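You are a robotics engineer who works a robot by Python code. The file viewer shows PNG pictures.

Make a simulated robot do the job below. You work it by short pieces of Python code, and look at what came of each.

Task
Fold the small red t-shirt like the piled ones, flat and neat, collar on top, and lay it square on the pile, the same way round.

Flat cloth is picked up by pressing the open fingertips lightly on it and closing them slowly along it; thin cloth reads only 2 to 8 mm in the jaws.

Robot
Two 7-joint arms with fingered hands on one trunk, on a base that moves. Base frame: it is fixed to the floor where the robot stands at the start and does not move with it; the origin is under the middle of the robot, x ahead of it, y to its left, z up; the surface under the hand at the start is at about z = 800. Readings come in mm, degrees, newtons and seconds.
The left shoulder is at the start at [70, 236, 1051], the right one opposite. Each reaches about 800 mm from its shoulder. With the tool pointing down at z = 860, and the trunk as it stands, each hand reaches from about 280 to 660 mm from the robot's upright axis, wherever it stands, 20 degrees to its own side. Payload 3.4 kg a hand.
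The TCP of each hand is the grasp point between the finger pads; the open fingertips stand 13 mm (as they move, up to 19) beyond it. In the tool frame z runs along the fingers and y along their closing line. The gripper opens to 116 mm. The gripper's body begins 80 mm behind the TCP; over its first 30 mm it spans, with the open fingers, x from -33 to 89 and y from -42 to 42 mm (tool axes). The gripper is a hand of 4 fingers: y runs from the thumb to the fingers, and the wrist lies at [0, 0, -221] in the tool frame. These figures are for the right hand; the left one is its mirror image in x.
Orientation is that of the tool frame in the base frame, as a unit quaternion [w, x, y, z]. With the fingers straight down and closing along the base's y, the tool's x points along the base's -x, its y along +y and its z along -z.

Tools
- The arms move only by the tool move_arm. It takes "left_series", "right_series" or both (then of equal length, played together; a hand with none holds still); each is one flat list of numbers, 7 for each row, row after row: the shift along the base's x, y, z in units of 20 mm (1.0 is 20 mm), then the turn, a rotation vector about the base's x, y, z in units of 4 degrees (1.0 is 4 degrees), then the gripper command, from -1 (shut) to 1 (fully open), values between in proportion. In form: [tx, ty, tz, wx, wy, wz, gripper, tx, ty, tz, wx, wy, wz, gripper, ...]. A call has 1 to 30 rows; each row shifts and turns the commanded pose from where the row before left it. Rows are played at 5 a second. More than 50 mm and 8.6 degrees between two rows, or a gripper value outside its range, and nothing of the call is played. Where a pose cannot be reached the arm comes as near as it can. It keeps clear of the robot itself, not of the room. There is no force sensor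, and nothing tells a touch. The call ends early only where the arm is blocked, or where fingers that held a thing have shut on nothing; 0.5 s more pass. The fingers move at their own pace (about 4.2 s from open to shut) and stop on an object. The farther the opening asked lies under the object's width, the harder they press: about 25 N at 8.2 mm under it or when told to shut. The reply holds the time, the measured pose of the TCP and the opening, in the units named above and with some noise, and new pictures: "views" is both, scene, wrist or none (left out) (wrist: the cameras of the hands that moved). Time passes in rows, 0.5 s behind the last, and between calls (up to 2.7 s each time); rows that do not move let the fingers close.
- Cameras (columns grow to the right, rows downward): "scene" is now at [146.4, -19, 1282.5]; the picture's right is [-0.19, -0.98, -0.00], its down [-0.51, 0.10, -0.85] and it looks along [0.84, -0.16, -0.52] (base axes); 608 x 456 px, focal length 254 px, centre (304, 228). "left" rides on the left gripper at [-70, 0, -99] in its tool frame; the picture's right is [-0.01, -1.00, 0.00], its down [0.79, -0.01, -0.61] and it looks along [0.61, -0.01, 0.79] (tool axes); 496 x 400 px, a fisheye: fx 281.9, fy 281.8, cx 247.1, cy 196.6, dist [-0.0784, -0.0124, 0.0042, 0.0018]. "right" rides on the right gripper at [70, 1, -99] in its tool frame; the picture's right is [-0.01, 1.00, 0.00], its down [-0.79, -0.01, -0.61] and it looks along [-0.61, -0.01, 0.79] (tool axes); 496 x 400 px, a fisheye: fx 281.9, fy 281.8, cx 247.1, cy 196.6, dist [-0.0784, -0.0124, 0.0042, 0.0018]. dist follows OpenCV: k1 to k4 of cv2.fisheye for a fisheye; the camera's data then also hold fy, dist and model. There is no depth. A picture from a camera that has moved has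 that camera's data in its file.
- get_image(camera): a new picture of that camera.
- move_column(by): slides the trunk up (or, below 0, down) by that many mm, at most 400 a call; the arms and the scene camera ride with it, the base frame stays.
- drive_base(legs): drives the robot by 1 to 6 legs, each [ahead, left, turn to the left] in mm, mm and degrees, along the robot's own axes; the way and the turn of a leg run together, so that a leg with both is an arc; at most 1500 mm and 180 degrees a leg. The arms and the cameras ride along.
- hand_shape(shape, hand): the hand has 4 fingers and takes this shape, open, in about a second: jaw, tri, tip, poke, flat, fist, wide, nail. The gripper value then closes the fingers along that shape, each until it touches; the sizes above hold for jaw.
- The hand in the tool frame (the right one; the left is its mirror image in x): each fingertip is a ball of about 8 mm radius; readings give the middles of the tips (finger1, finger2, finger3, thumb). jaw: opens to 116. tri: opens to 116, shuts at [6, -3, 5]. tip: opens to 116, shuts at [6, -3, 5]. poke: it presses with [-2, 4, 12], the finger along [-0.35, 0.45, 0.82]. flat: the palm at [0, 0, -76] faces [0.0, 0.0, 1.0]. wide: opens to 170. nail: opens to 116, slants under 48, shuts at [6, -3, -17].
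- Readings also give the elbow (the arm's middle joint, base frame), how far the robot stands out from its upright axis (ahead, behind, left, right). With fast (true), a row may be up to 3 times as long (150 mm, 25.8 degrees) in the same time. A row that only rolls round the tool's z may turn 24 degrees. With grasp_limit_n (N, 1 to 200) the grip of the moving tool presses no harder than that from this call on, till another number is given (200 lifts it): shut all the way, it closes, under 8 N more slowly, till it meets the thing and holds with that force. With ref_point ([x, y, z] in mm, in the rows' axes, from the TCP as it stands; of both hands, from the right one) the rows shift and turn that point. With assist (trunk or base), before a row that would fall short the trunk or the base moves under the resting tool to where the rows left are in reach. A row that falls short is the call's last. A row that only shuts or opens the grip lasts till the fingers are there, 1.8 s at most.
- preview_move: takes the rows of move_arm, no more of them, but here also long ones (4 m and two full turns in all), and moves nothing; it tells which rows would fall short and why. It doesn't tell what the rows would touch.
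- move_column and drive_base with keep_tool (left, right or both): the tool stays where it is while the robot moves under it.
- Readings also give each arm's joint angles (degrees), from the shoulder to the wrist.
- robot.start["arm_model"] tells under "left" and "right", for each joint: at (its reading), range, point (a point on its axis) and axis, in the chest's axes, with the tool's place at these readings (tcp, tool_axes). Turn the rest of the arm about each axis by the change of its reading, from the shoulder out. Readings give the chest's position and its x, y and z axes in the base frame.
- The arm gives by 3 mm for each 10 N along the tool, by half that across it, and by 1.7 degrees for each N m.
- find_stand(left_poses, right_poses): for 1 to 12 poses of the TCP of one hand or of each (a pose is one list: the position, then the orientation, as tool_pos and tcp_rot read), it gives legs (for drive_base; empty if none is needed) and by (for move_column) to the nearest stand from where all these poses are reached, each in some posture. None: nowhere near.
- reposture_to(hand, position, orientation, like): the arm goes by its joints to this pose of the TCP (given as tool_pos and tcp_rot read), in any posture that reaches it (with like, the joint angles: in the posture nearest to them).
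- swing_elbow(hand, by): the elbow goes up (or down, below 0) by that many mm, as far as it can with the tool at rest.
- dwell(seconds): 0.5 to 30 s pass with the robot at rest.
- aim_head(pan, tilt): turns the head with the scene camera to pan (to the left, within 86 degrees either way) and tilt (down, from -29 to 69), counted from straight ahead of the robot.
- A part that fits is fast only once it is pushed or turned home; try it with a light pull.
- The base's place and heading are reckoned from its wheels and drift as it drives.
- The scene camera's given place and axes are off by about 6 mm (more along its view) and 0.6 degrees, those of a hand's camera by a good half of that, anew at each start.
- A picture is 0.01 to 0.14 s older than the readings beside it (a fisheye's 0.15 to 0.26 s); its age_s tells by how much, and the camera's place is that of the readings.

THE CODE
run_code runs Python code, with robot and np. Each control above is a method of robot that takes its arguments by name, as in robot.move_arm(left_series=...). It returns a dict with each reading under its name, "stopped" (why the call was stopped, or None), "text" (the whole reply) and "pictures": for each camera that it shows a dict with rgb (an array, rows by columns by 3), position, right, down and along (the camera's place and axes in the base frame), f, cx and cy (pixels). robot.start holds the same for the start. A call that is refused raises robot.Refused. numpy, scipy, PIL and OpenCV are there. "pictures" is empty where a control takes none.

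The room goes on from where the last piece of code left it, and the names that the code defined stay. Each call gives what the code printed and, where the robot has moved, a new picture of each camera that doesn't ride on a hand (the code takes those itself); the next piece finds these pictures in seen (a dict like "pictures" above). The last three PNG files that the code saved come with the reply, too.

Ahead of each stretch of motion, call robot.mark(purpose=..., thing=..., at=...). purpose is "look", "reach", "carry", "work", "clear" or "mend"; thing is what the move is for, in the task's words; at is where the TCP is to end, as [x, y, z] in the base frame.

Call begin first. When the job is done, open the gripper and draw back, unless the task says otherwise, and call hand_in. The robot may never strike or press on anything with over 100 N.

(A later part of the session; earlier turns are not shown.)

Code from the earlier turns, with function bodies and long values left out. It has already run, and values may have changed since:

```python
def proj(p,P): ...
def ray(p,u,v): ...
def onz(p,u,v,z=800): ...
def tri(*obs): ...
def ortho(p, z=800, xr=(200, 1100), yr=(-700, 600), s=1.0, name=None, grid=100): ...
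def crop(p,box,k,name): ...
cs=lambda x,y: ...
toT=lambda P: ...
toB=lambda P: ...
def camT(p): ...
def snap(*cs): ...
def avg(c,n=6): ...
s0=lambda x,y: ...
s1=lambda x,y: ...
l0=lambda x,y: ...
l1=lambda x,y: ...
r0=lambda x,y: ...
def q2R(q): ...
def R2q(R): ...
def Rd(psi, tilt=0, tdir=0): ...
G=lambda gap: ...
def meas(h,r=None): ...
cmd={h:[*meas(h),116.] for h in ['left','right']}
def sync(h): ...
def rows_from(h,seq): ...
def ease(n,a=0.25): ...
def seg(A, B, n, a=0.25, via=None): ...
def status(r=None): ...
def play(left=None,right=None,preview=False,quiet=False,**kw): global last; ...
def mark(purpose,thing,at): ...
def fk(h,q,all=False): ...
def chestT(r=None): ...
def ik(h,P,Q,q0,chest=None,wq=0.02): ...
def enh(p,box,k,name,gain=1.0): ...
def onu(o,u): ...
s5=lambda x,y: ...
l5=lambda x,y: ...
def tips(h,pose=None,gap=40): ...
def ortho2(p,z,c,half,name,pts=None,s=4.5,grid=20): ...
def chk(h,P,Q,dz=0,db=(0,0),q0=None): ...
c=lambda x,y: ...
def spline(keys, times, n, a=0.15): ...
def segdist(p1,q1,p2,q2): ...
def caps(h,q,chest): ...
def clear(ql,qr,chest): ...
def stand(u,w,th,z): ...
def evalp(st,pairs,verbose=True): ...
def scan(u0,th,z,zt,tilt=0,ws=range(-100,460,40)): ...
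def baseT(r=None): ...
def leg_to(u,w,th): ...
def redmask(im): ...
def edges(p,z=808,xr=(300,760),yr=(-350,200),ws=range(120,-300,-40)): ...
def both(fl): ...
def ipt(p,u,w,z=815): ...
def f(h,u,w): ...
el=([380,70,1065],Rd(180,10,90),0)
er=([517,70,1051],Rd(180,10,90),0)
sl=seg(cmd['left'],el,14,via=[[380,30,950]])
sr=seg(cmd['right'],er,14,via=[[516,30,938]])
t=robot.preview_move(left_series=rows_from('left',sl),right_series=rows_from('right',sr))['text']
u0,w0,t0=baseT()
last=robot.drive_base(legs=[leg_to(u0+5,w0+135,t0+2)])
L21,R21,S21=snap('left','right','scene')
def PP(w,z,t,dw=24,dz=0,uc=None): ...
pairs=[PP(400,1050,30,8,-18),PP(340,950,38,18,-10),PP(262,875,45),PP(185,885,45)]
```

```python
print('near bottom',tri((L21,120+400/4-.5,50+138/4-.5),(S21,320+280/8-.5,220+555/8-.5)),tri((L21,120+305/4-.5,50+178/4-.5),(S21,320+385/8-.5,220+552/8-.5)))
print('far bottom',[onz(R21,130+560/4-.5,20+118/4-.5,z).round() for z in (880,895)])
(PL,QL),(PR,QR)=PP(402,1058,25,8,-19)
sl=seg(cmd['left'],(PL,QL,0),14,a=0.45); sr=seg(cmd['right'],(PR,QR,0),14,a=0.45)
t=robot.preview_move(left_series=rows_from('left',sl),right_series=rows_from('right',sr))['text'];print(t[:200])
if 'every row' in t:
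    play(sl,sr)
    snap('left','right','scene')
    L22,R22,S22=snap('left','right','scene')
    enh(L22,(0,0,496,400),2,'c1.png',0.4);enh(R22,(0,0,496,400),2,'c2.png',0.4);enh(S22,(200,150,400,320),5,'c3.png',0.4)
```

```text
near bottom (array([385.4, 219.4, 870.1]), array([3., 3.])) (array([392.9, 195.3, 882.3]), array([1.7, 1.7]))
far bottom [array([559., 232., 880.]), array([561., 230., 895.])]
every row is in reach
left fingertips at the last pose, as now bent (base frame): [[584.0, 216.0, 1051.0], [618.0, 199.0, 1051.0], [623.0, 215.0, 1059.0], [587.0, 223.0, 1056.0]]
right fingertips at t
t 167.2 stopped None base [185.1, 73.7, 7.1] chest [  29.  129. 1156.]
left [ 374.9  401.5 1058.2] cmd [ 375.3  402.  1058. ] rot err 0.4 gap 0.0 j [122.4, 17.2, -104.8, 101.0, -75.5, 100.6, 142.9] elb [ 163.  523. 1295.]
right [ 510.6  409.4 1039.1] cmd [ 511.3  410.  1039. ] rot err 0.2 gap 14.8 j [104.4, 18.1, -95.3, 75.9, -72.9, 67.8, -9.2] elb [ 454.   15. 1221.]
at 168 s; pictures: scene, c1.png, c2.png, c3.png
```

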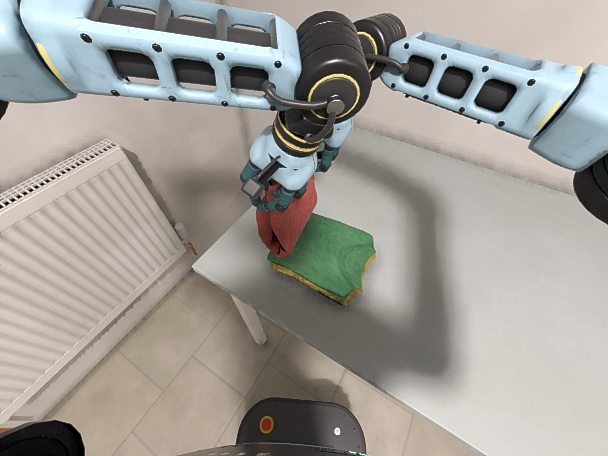

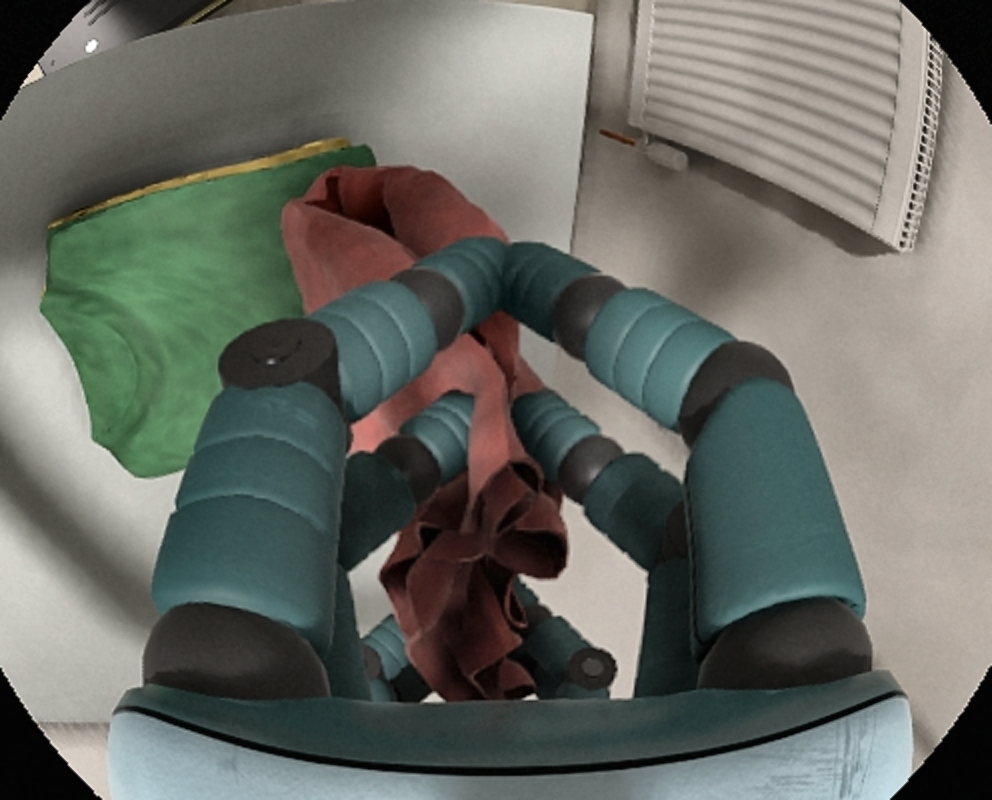

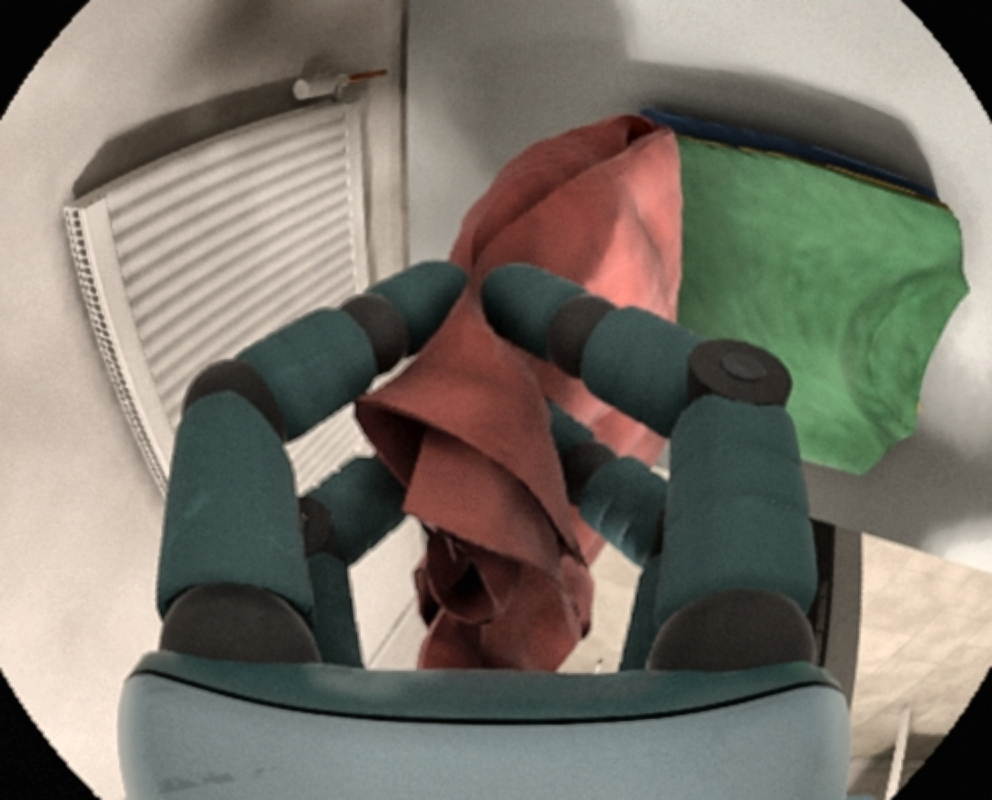

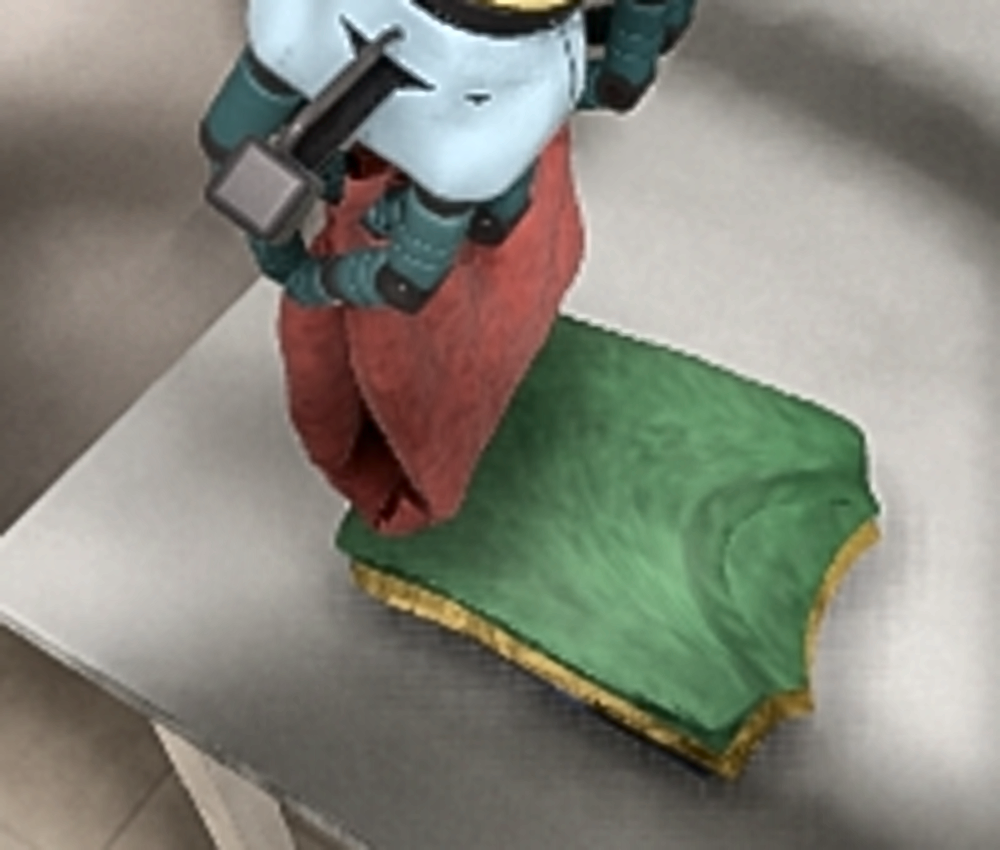

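```python
print('near bottom',tri((L22,166,84),(S22,200+388/5-.5,150+533/5-.5)),tri((L22,143,103),(S22,200+452/5-.5,150+520/5-.5)))
print('far bottom',[onz(R22,317,57,z).round() for z in (865,880)],[onz(R22,337,66,z).round() for z in (865,880)])
print('pile', [onz(L22,*q,849).round() for q in [(186,73),(24,117),(21,155),(46,220),(68,238)]],[onz(R22,*q,849).round() for q in [(340,69),(474,106),(484,144),(455,218),(433,236)]])
```

```text
near bottom (array([371.2, 401.1, 863. ]), array([0.1, 0.1])) (array([384.2, 374.4, 877.9]), array([0.3, 0.3]))
far bottom [array([546., 420., 865.]), array([548., 417., 880.])] [array([541., 400., 865.]), array([543., 399., 880.])]
pile [array([364., 426., 849.]), array([371., 228., 849.]), array([415., 211., 849.]), array([515., 214., 849.]), array([554., 236., 849.])] [array([536., 399., 849.]), array([551., 245., 849.]), array([516., 216., 849.]), array([412., 211., 849.]), array([374., 229., 849.])]
at 168 s; pictures: none, as the robot has not moved
```

```python
K=[(421,1050,26,0,-19,445),(400,1030,28,3,-18,446),(345,1000,31,12,-14,451),(292,948,34,20,-7,456),(256,882,36,25,0,459)]
kl=[tuple(cmd['left'])];kr=[tuple(cmd['right'])]
for w,z,t,dw,dz,uc in K:
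    a,b=PP(w,z,t,dw,dz,uc); kl.append((*a,0)); kr.append((*b,0))
sl=seg(kl[0],kl[1],5,a=0.5); sr=seg(kr[0],kr[1],5,a=0.5)
T=[0,0.12,0.38,0.69,1]
sl+=spline(kl[1:],T,24); sr+=spline(kr[1:],T,24)
t=robot.preview_move(left_series=rows_from('left',sl),right_series=rows_from('right',sr))['text'];print(t[:400])
if 'every row' in t:
    play(sl,sr)
    L23,R23,S23=avg('left',2),avg('right',2),avg('scene',4)
    enh(L23,(0,0,496,400),2,'c1.png',0.4);enh(R23,(0,0,496,400),2,'c2.png',0.4);enh(S23,(240,180,420,330),6,'c3.png',0.4)
```

```text
every row is in reach
left fingertips at the last pose, as now bent (base frame): [[541.0, 78.0, 874.0], [576.0, 62.0, 875.0], [580.0, 76.0, 884.0], [544.0, 83.0, 881.0]]
right fingertips at the last pose, as now bent (base frame): [[712.0, 40.0, 879.0], [675.0, 48.0, 875.0], [680.0, 64.0, 886.0], [717.0, 54.0, 888.0]]
t 174.8 stopped None base [185.1, 73.7, 7.1] chest [  29.  127. 1156.]
left [381.7 254.3 882.4] cmd [382. 256. 882.] rot err 0.3 gap 0.0 j [102.9, -22.3, -117.0, 79.6, -82.3, 95.7, 162.3] elb [ 253.  365. 1198.]
right [517.7 279.1 883.2] cmd [518. 281. 882.] rot err 0.2 gap 14.6 j [89.7, 50.8, -106.0, 106.1, -85.9, 39.3, -15.1] elb [ 456. -137. 1147.]
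at 176 s; pictures: scene, c1.png, c2.png, c3.png
```

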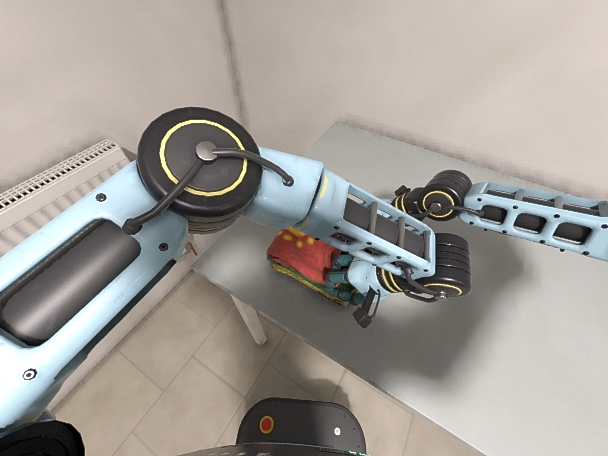

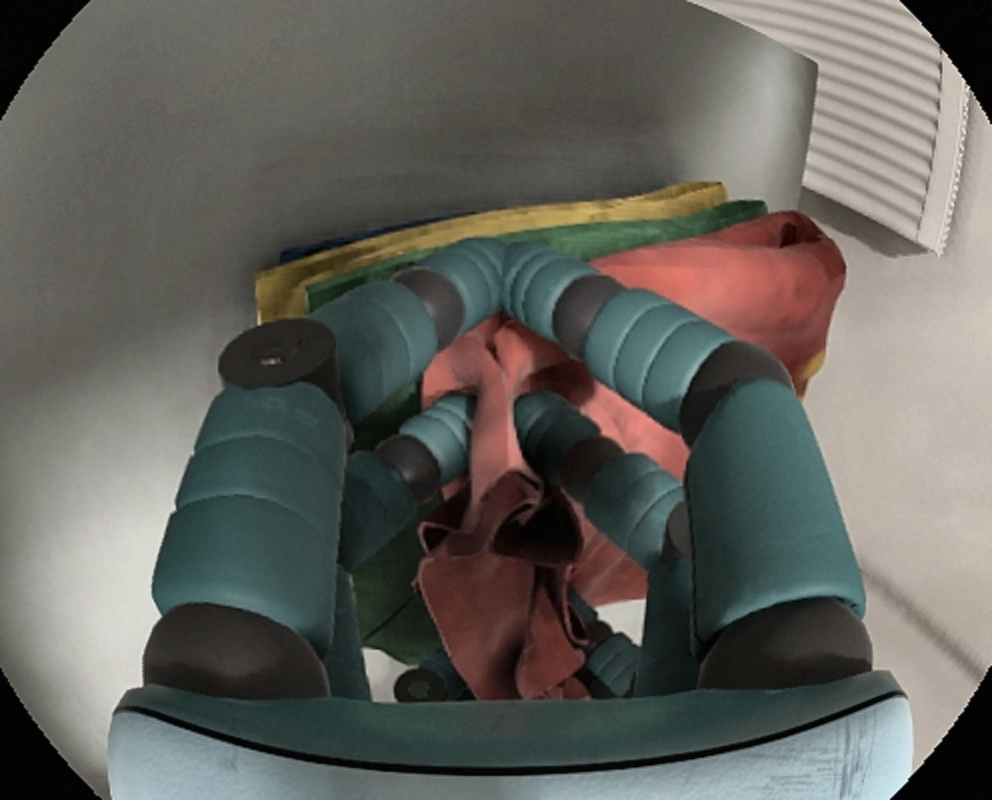

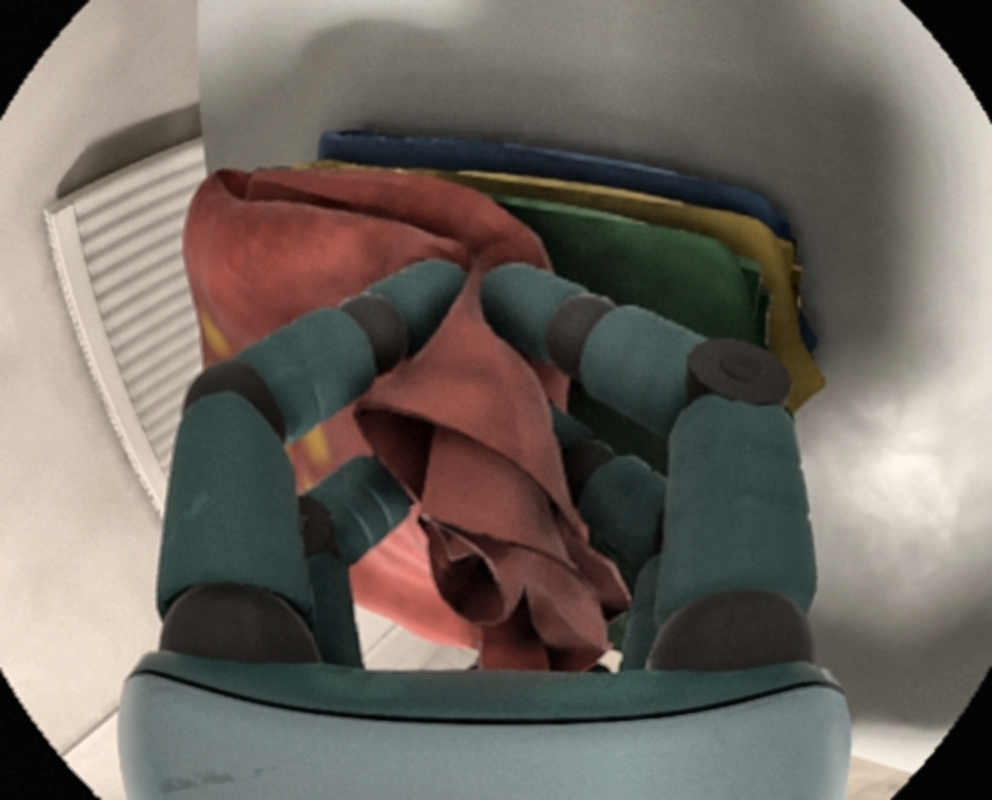

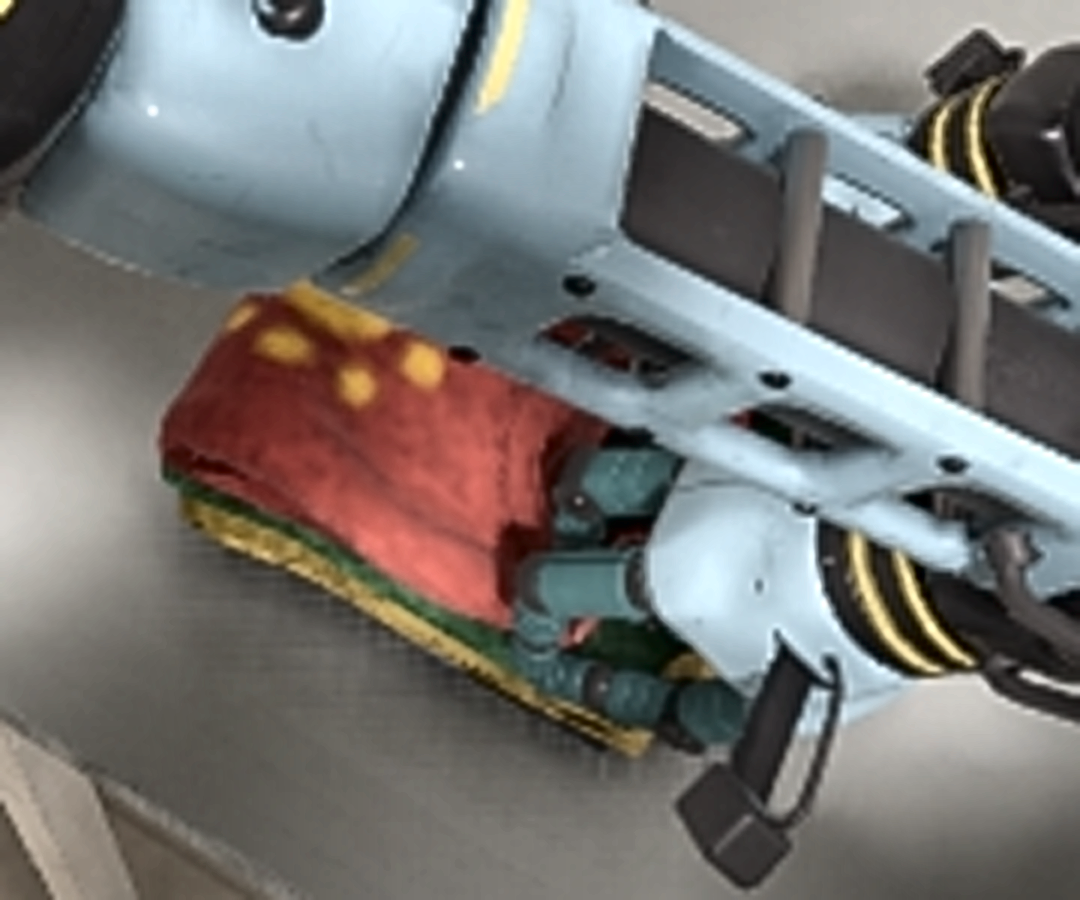

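```python
print('near fold',tri((L23,408,112),(S23,240+163/6-.5,180+445/6-.5)),[onz(L23,402,107,z).round() for z in (860,870)],[onz(L23,422,133,z).round() for z in (875,885)])
print('green near-left',onz(L23,382,102,847).round())
print('far fold',[onz(R23,106,87,z).round() for z in (860,870)],[onz(R23,92,115,z).round() for z in (875,885)])
ortho(S23,z=865,name='o3.png',xr=(320,600),yr=(160,500),s=3,grid=20)
ortho(R23,z=865,name='o2.png',xr=(420,620),yr=(160,500),s=3,grid=20)
ortho(L23,z=865,name='o1.png',xr=(320,520),yr=(160,500),s=3,grid=20)
```

```text
near fold (array([357.2, 413.4, 885.8]), array([2.7, 2.7])) [array([369., 467., 860.]), array([363., 440., 870.])] [array([399., 521., 875.]), array([389., 484., 885.])]
green near-left [367. 442. 847.]
far fold [array([534., 446., 860.]), array([540., 425., 870.])] [array([512., 454., 875.]), array([521., 428., 885.])]
at 176 s; pictures: o3.png, o2.png, o1.png
```

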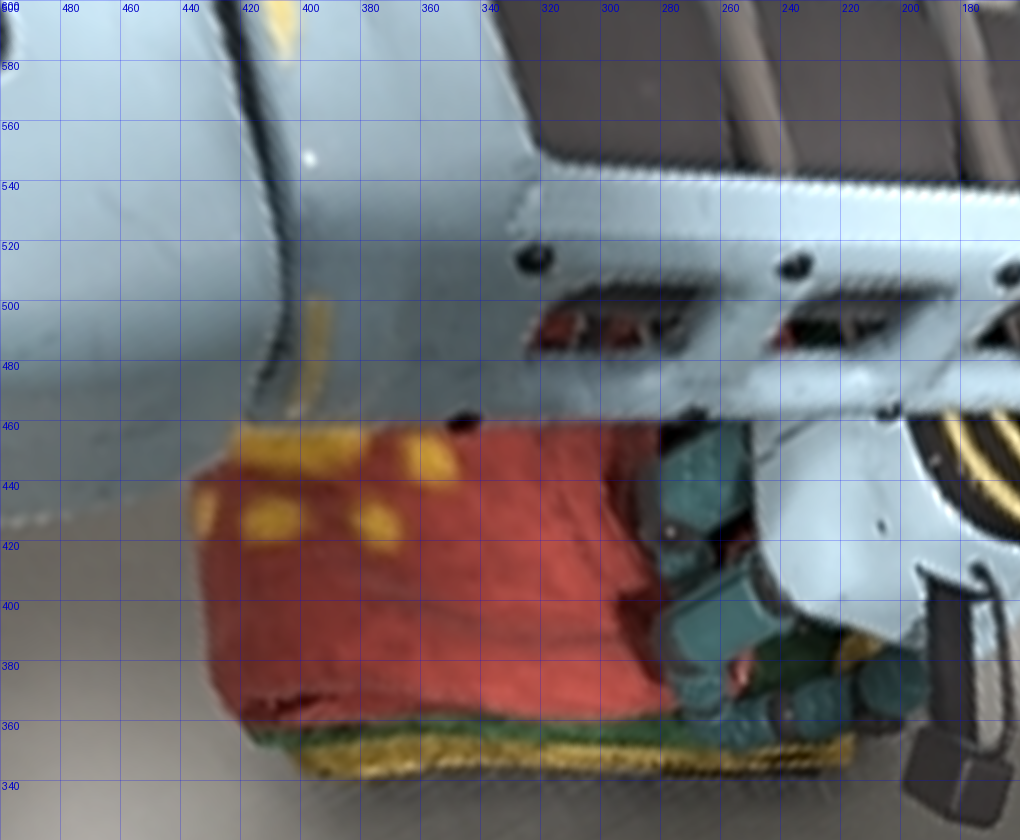

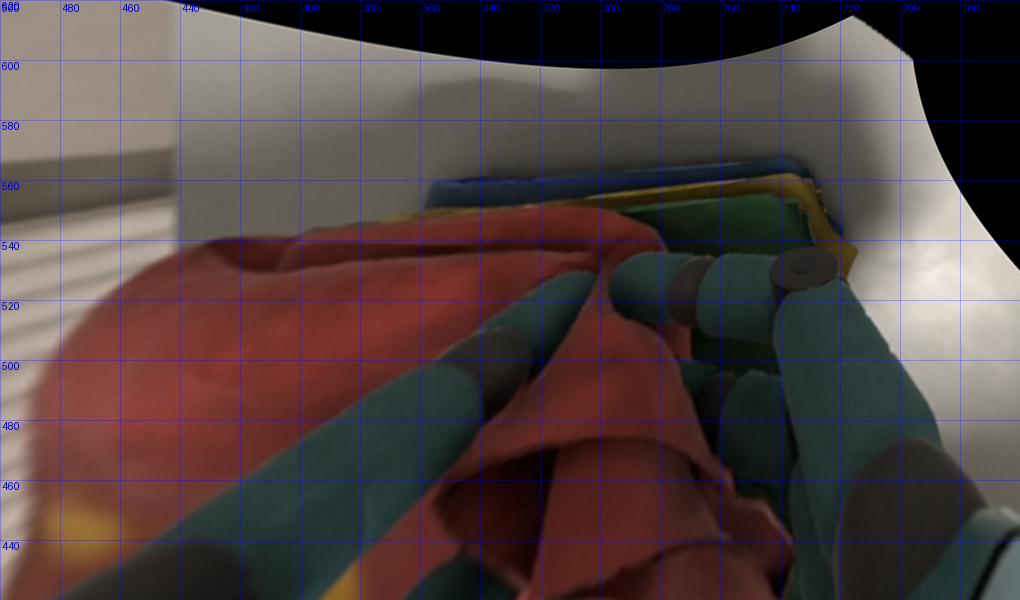

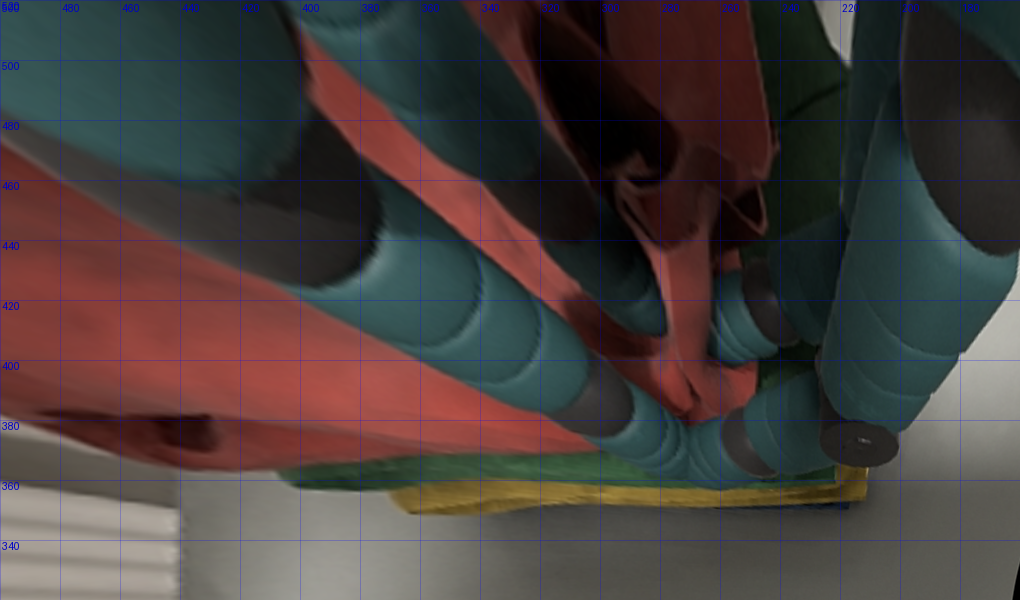

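```python
mark('clear','folded red t-shirt',[450,170,930])
def f(h,wend):
    P,Q,_=cmd[h]
    s=[(P+np.array([0,-dw,dz]),Q,g) for g,dw,dz in [(10,0,1),(18,0,3),(26,0,6),(34,0,8),(42,0,11),(44,0,12),(44,0,12)]]
    e=(np.array([P[0]+4,wend,894]),Rd(183,11,93),44)
    s+=seg(s[-1],e,14,a=0.25)
    return s
sl=f('left',176); sr=f('right',182)
t=robot.preview_move(left_series=rows_from('left',sl),right_series=rows_from('right',sr))['text'];print(t[:400])
if 'every row' in t:
    play(sl,sr)
    L24,R24,S24=avg('left',3),avg('right',3),avg('scene',4)
    enh(L24,(0,0,496,400),2,'c1.png',0.4);enh(R24,(0,0,496,400),2,'c2.png',0.4);enh(S24,(240,180,420,330),6,'c3.png',0.4)
```

```text
every row is in reach
left fingertips at the last pose, as now bent (base frame): [[517.0, -2.0, 887.0], [552.0, -17.0, 890.0], [557.0, -1.0, 892.0], [521.0, 6.0, 891.0]]
right fingertips at the last pose, as now bent (base frame): [[683.0, -55.0, 894.0], [645.0, -48.0, 891.0], [651.0, -30.0, 894.0], [688.0, -39.0, 895.0]]
t 180.5 stopped None base [185.1, 73.7, 7.1] chest [  29.  127. 1156.]
left [385.9 174.9 894.3] cmd [386. 176. 894.] rot err 0.2 gap 41.8 j [100.7, -15.6, -105.9, 83.5, -80.8, 83.1, 162.4] elb [ 252.  395. 1196.]
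right [522.  180.4 894.2] cmd [522. 182. 894.] rot err 0.3 gap 43.5 j [101.0, 53.7, -110.7, 110.0, -85.6, 65.7, -11.7] elb [ 450. -151. 1182.]
at 181 s; pictures: scene, c1.png, c2.png, c3.png
```

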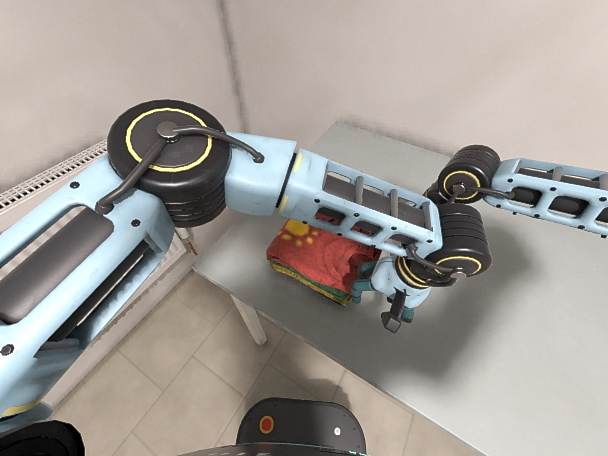

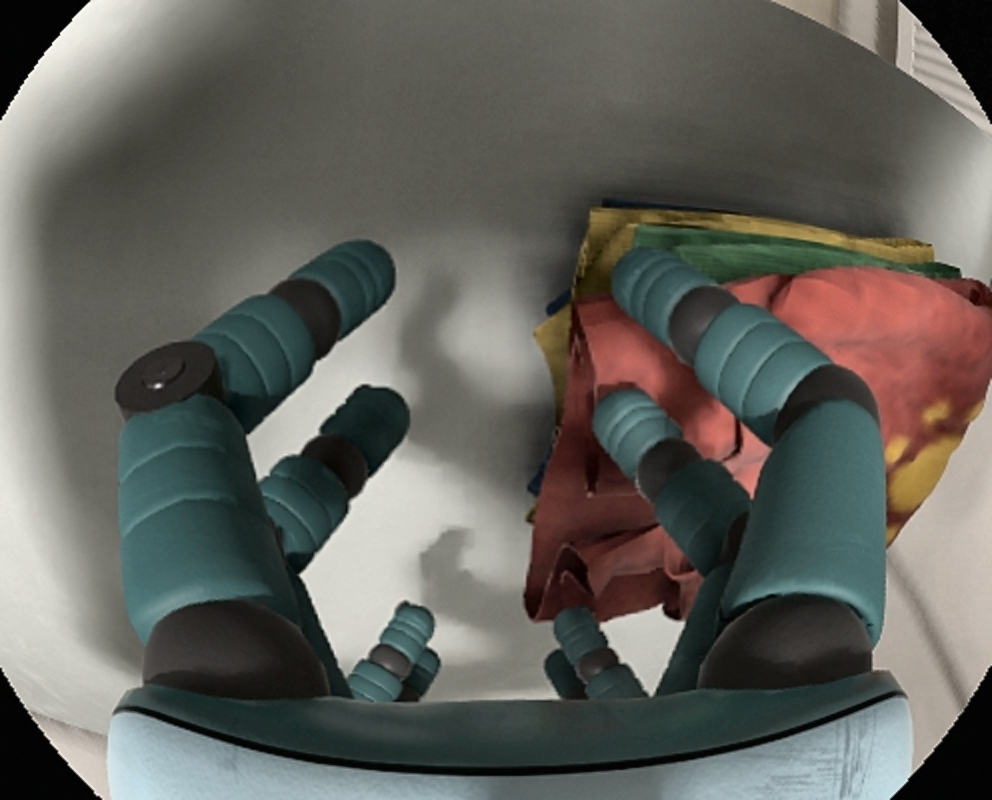

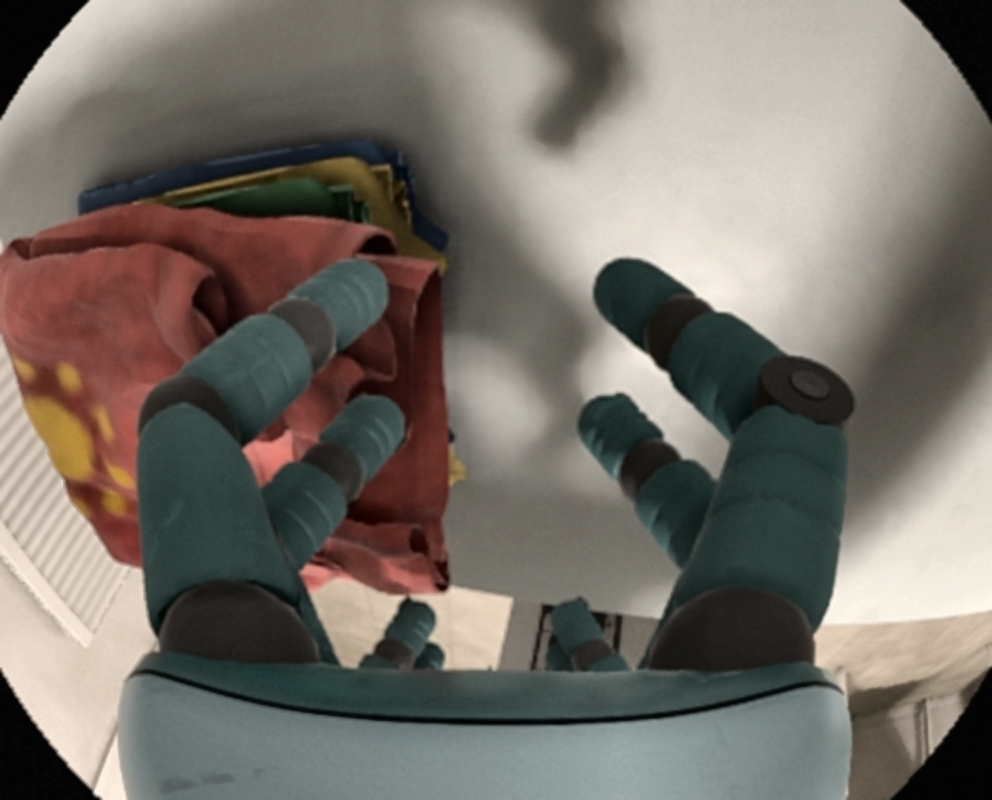

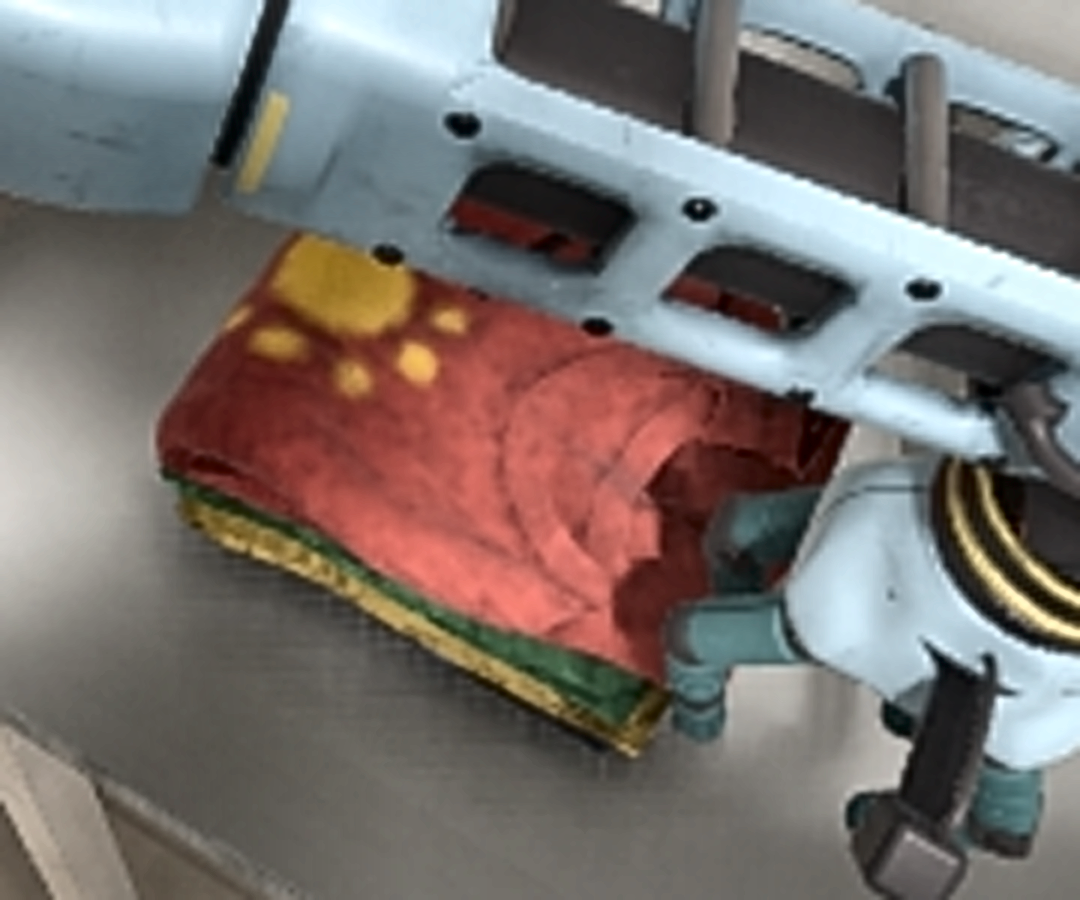

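```python
mark('clear','folded red t-shirt',[450,215,1010])
sl=seg(cmd['left'],([372,215,1010],Rd(180,5,93),44),9,via=[[384,172,960]]); sr=seg(cmd['right'],([540,215,1010],Rd(183,5,93),44),9,via=[[524,178,960]])
play(sl,sr)
L25,R25,S25=avg('left',4),avg('right',4),avg('scene',8)
ortho(L25,z=878,name='o1.png',xr=(320,600),yr=(160,500),s=3,grid=20)
ortho(R25,z=878,name='o2.png',xr=(320,600),yr=(160,500),s=3,grid=20)
enh(S25,(255,195,395,315),8,'c3.png',0.4)
```

```text
t 182.8 stopped None base [185.1, 73.7, 7.1] chest [  29.  128. 1157.]
left [ 371.6  213.7 1009.9] cmd [ 372.  215. 1010.] rot err 0.1 gap 41.8 j [109.6, 0.1, -93.3, 95.1, -72.6, 89.9, 156.7] elb [ 224.  462. 1247.]
right [ 540.2  213.4 1010.2] cmd [ 540.  215. 1010.] rot err 0.3 gap 43.5 j [111.1, 41.9, -103.8, 96.5, -73.4, 83.8, -13.3] elb [ 455. -101. 1231.]
at 183 s; pictures: scene, o1.png, o2.png, c3.png
```

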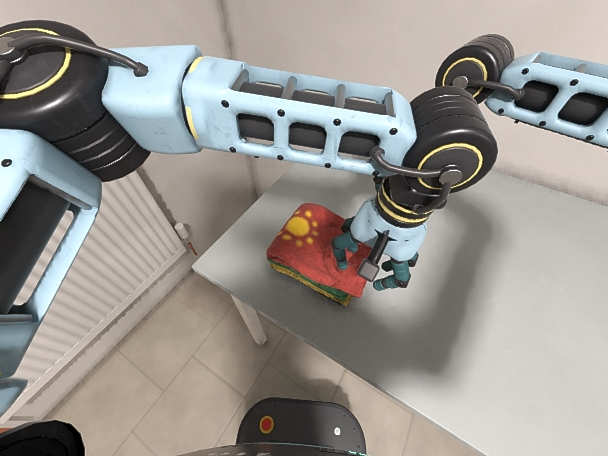

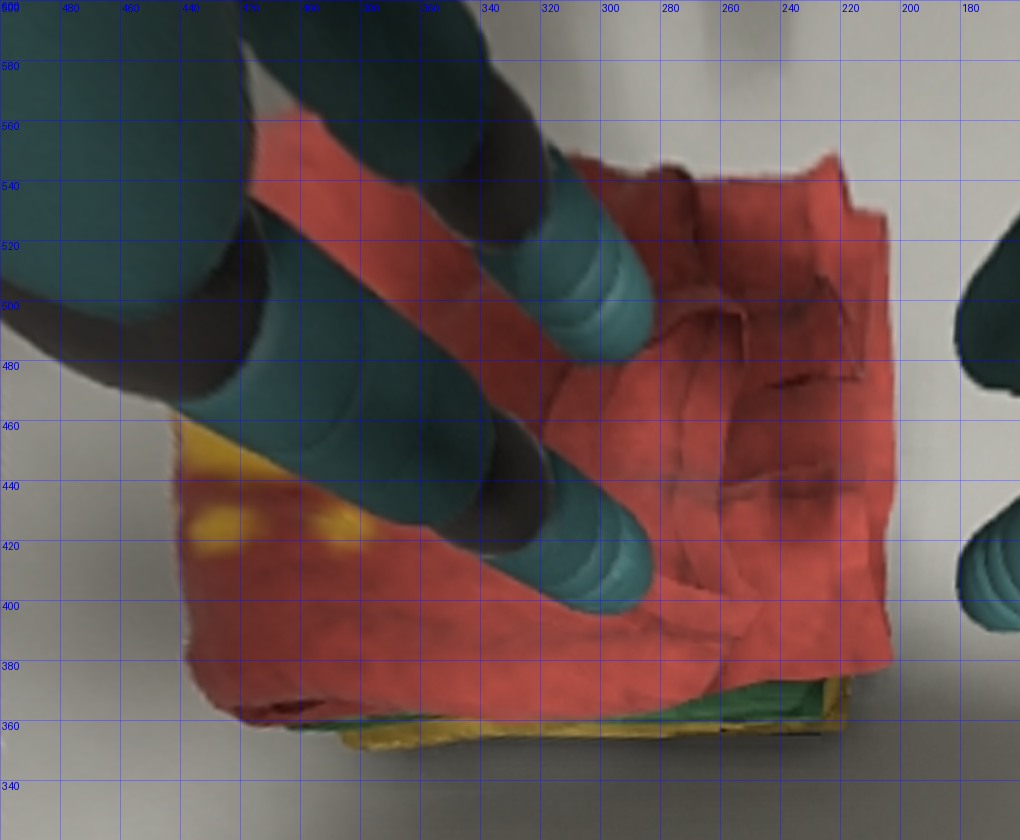

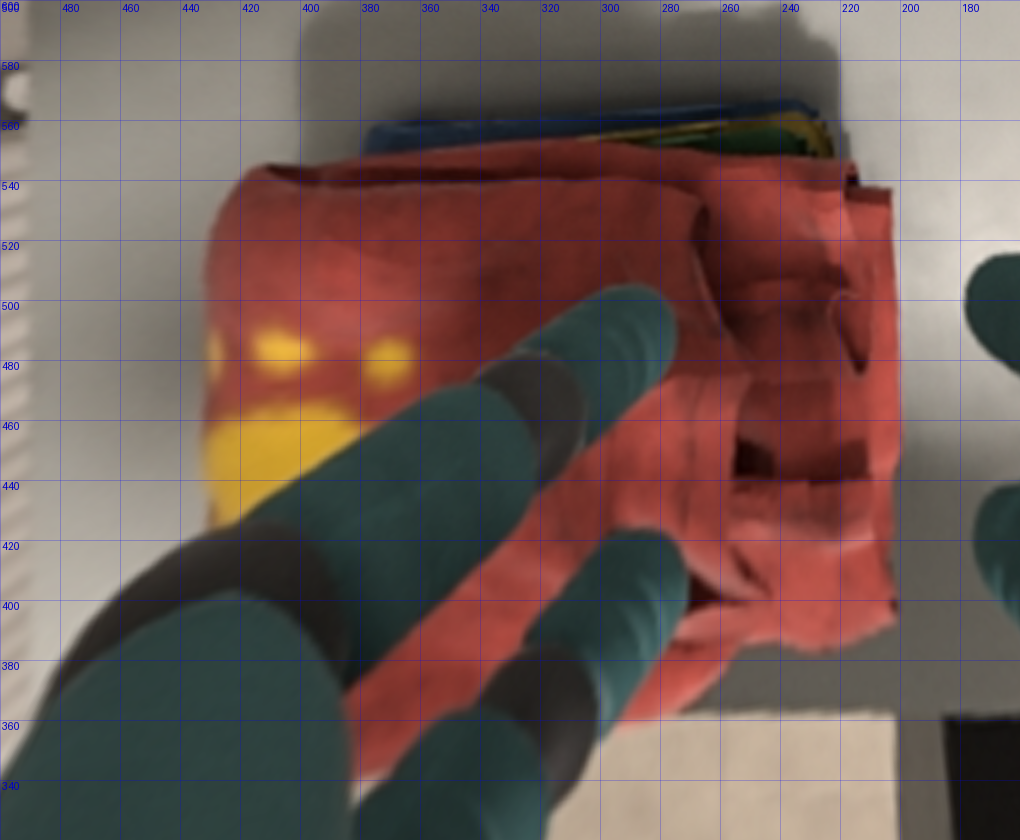

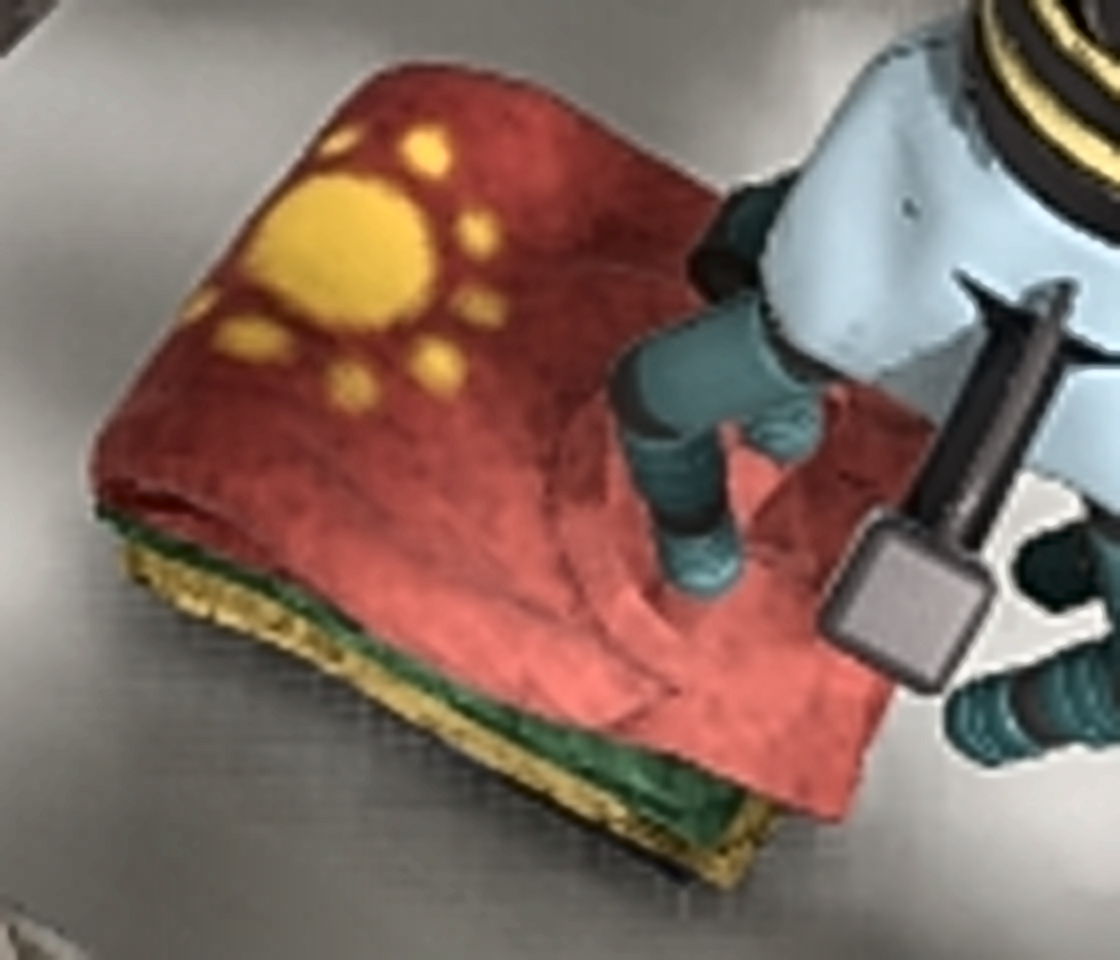

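```python
def ip(p,u,w,z=878): return (p,*proj(p,[u,w,z]))
s25=lambda x,y:(S25,255+x/8-.5,195+y/8-.5)
print('near neck',tri(ip(L25,400,245),ip(R25,401,243)))
print('hem near corner',tri(ip(L25,379,203),ip(R25,393,201),s25(845,822)))
print('hem far corner',tri(ip(L25,529,205),ip(R25,536,203)))
print('flap far corner',tri(ip(L25,549,222),ip(R25,546,216)))
print('far shoulder',tri(ip(L25,543,270),ip(R25,533,267)))
print('far neck fold',tri(ip(L25,494,252),ip(R25,476,250)))
print('dot near',tri(ip(L25,423,426),s25(255,338)),tri(ip(L25,423,384),s25(352,385)))
print('dot far',tri(ip(R25,482,406),s25(428,152)),tri(ip(R25,479,371),s25(478,232)))
print('near sh corner',tri(ip(L25,367,265),s25(600,728)))
print('curl',tri(ip(L25,474,213),ip(R25,476,212)))
def pbox(p,pts):
    uv=proj(p,np.array(pts,float)); return (int(uv[:,0].min()),int(uv[:,1].min()),int(uv[:,0].max()),int(uv[:,1].max()))
B=[[u,w,875] for u in (350,565) for w in (190,340)]
enh(L25,pbox(L25,B),6,'c1.png',0.7); enh(R25,pbox(R25,B),6,'c2.png',0.7)
enh(R24,(0,60,260,310),4,'c3.png',0.7)
```

```text
near neck (array([400.2, 244.1, 877.4]), array([1., 1.]))
hem near corner (array([380.4, 201. , 864. ]), array([3.7, 0.6, 3.3]))
hem far corner (array([534.3, 204. , 872.7]), array([1.1, 1.1]))
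flap far corner (array([546.5, 218.9, 880.3]), array([3., 3.]))
far shoulder (array([535.3, 266.6, 885.1]), array([1.4, 1.4]))
far neck fold (array([483.3, 248.6, 890.7]), array([0.9, 0.9]))
dot near (array([401.1, 389.9, 914.4]), array([2.5, 2.5])) (array([407.4, 363.5, 903.2]), array([2.1, 2.1]))
dot far (array([492.6, 389.9, 897. ]), array([0.2, 0.2])) (array([482.6, 366.7, 884.3]), array([0.1, 0.1]))
near sh corner (array([369.7, 266.7, 863.9]), array([2.3, 2.3]))
curl (array([475.1, 212.6, 876.5]), array([0.5, 0.5]))
at 183 s; pictures: c1.png, c2.png, c3.png
```

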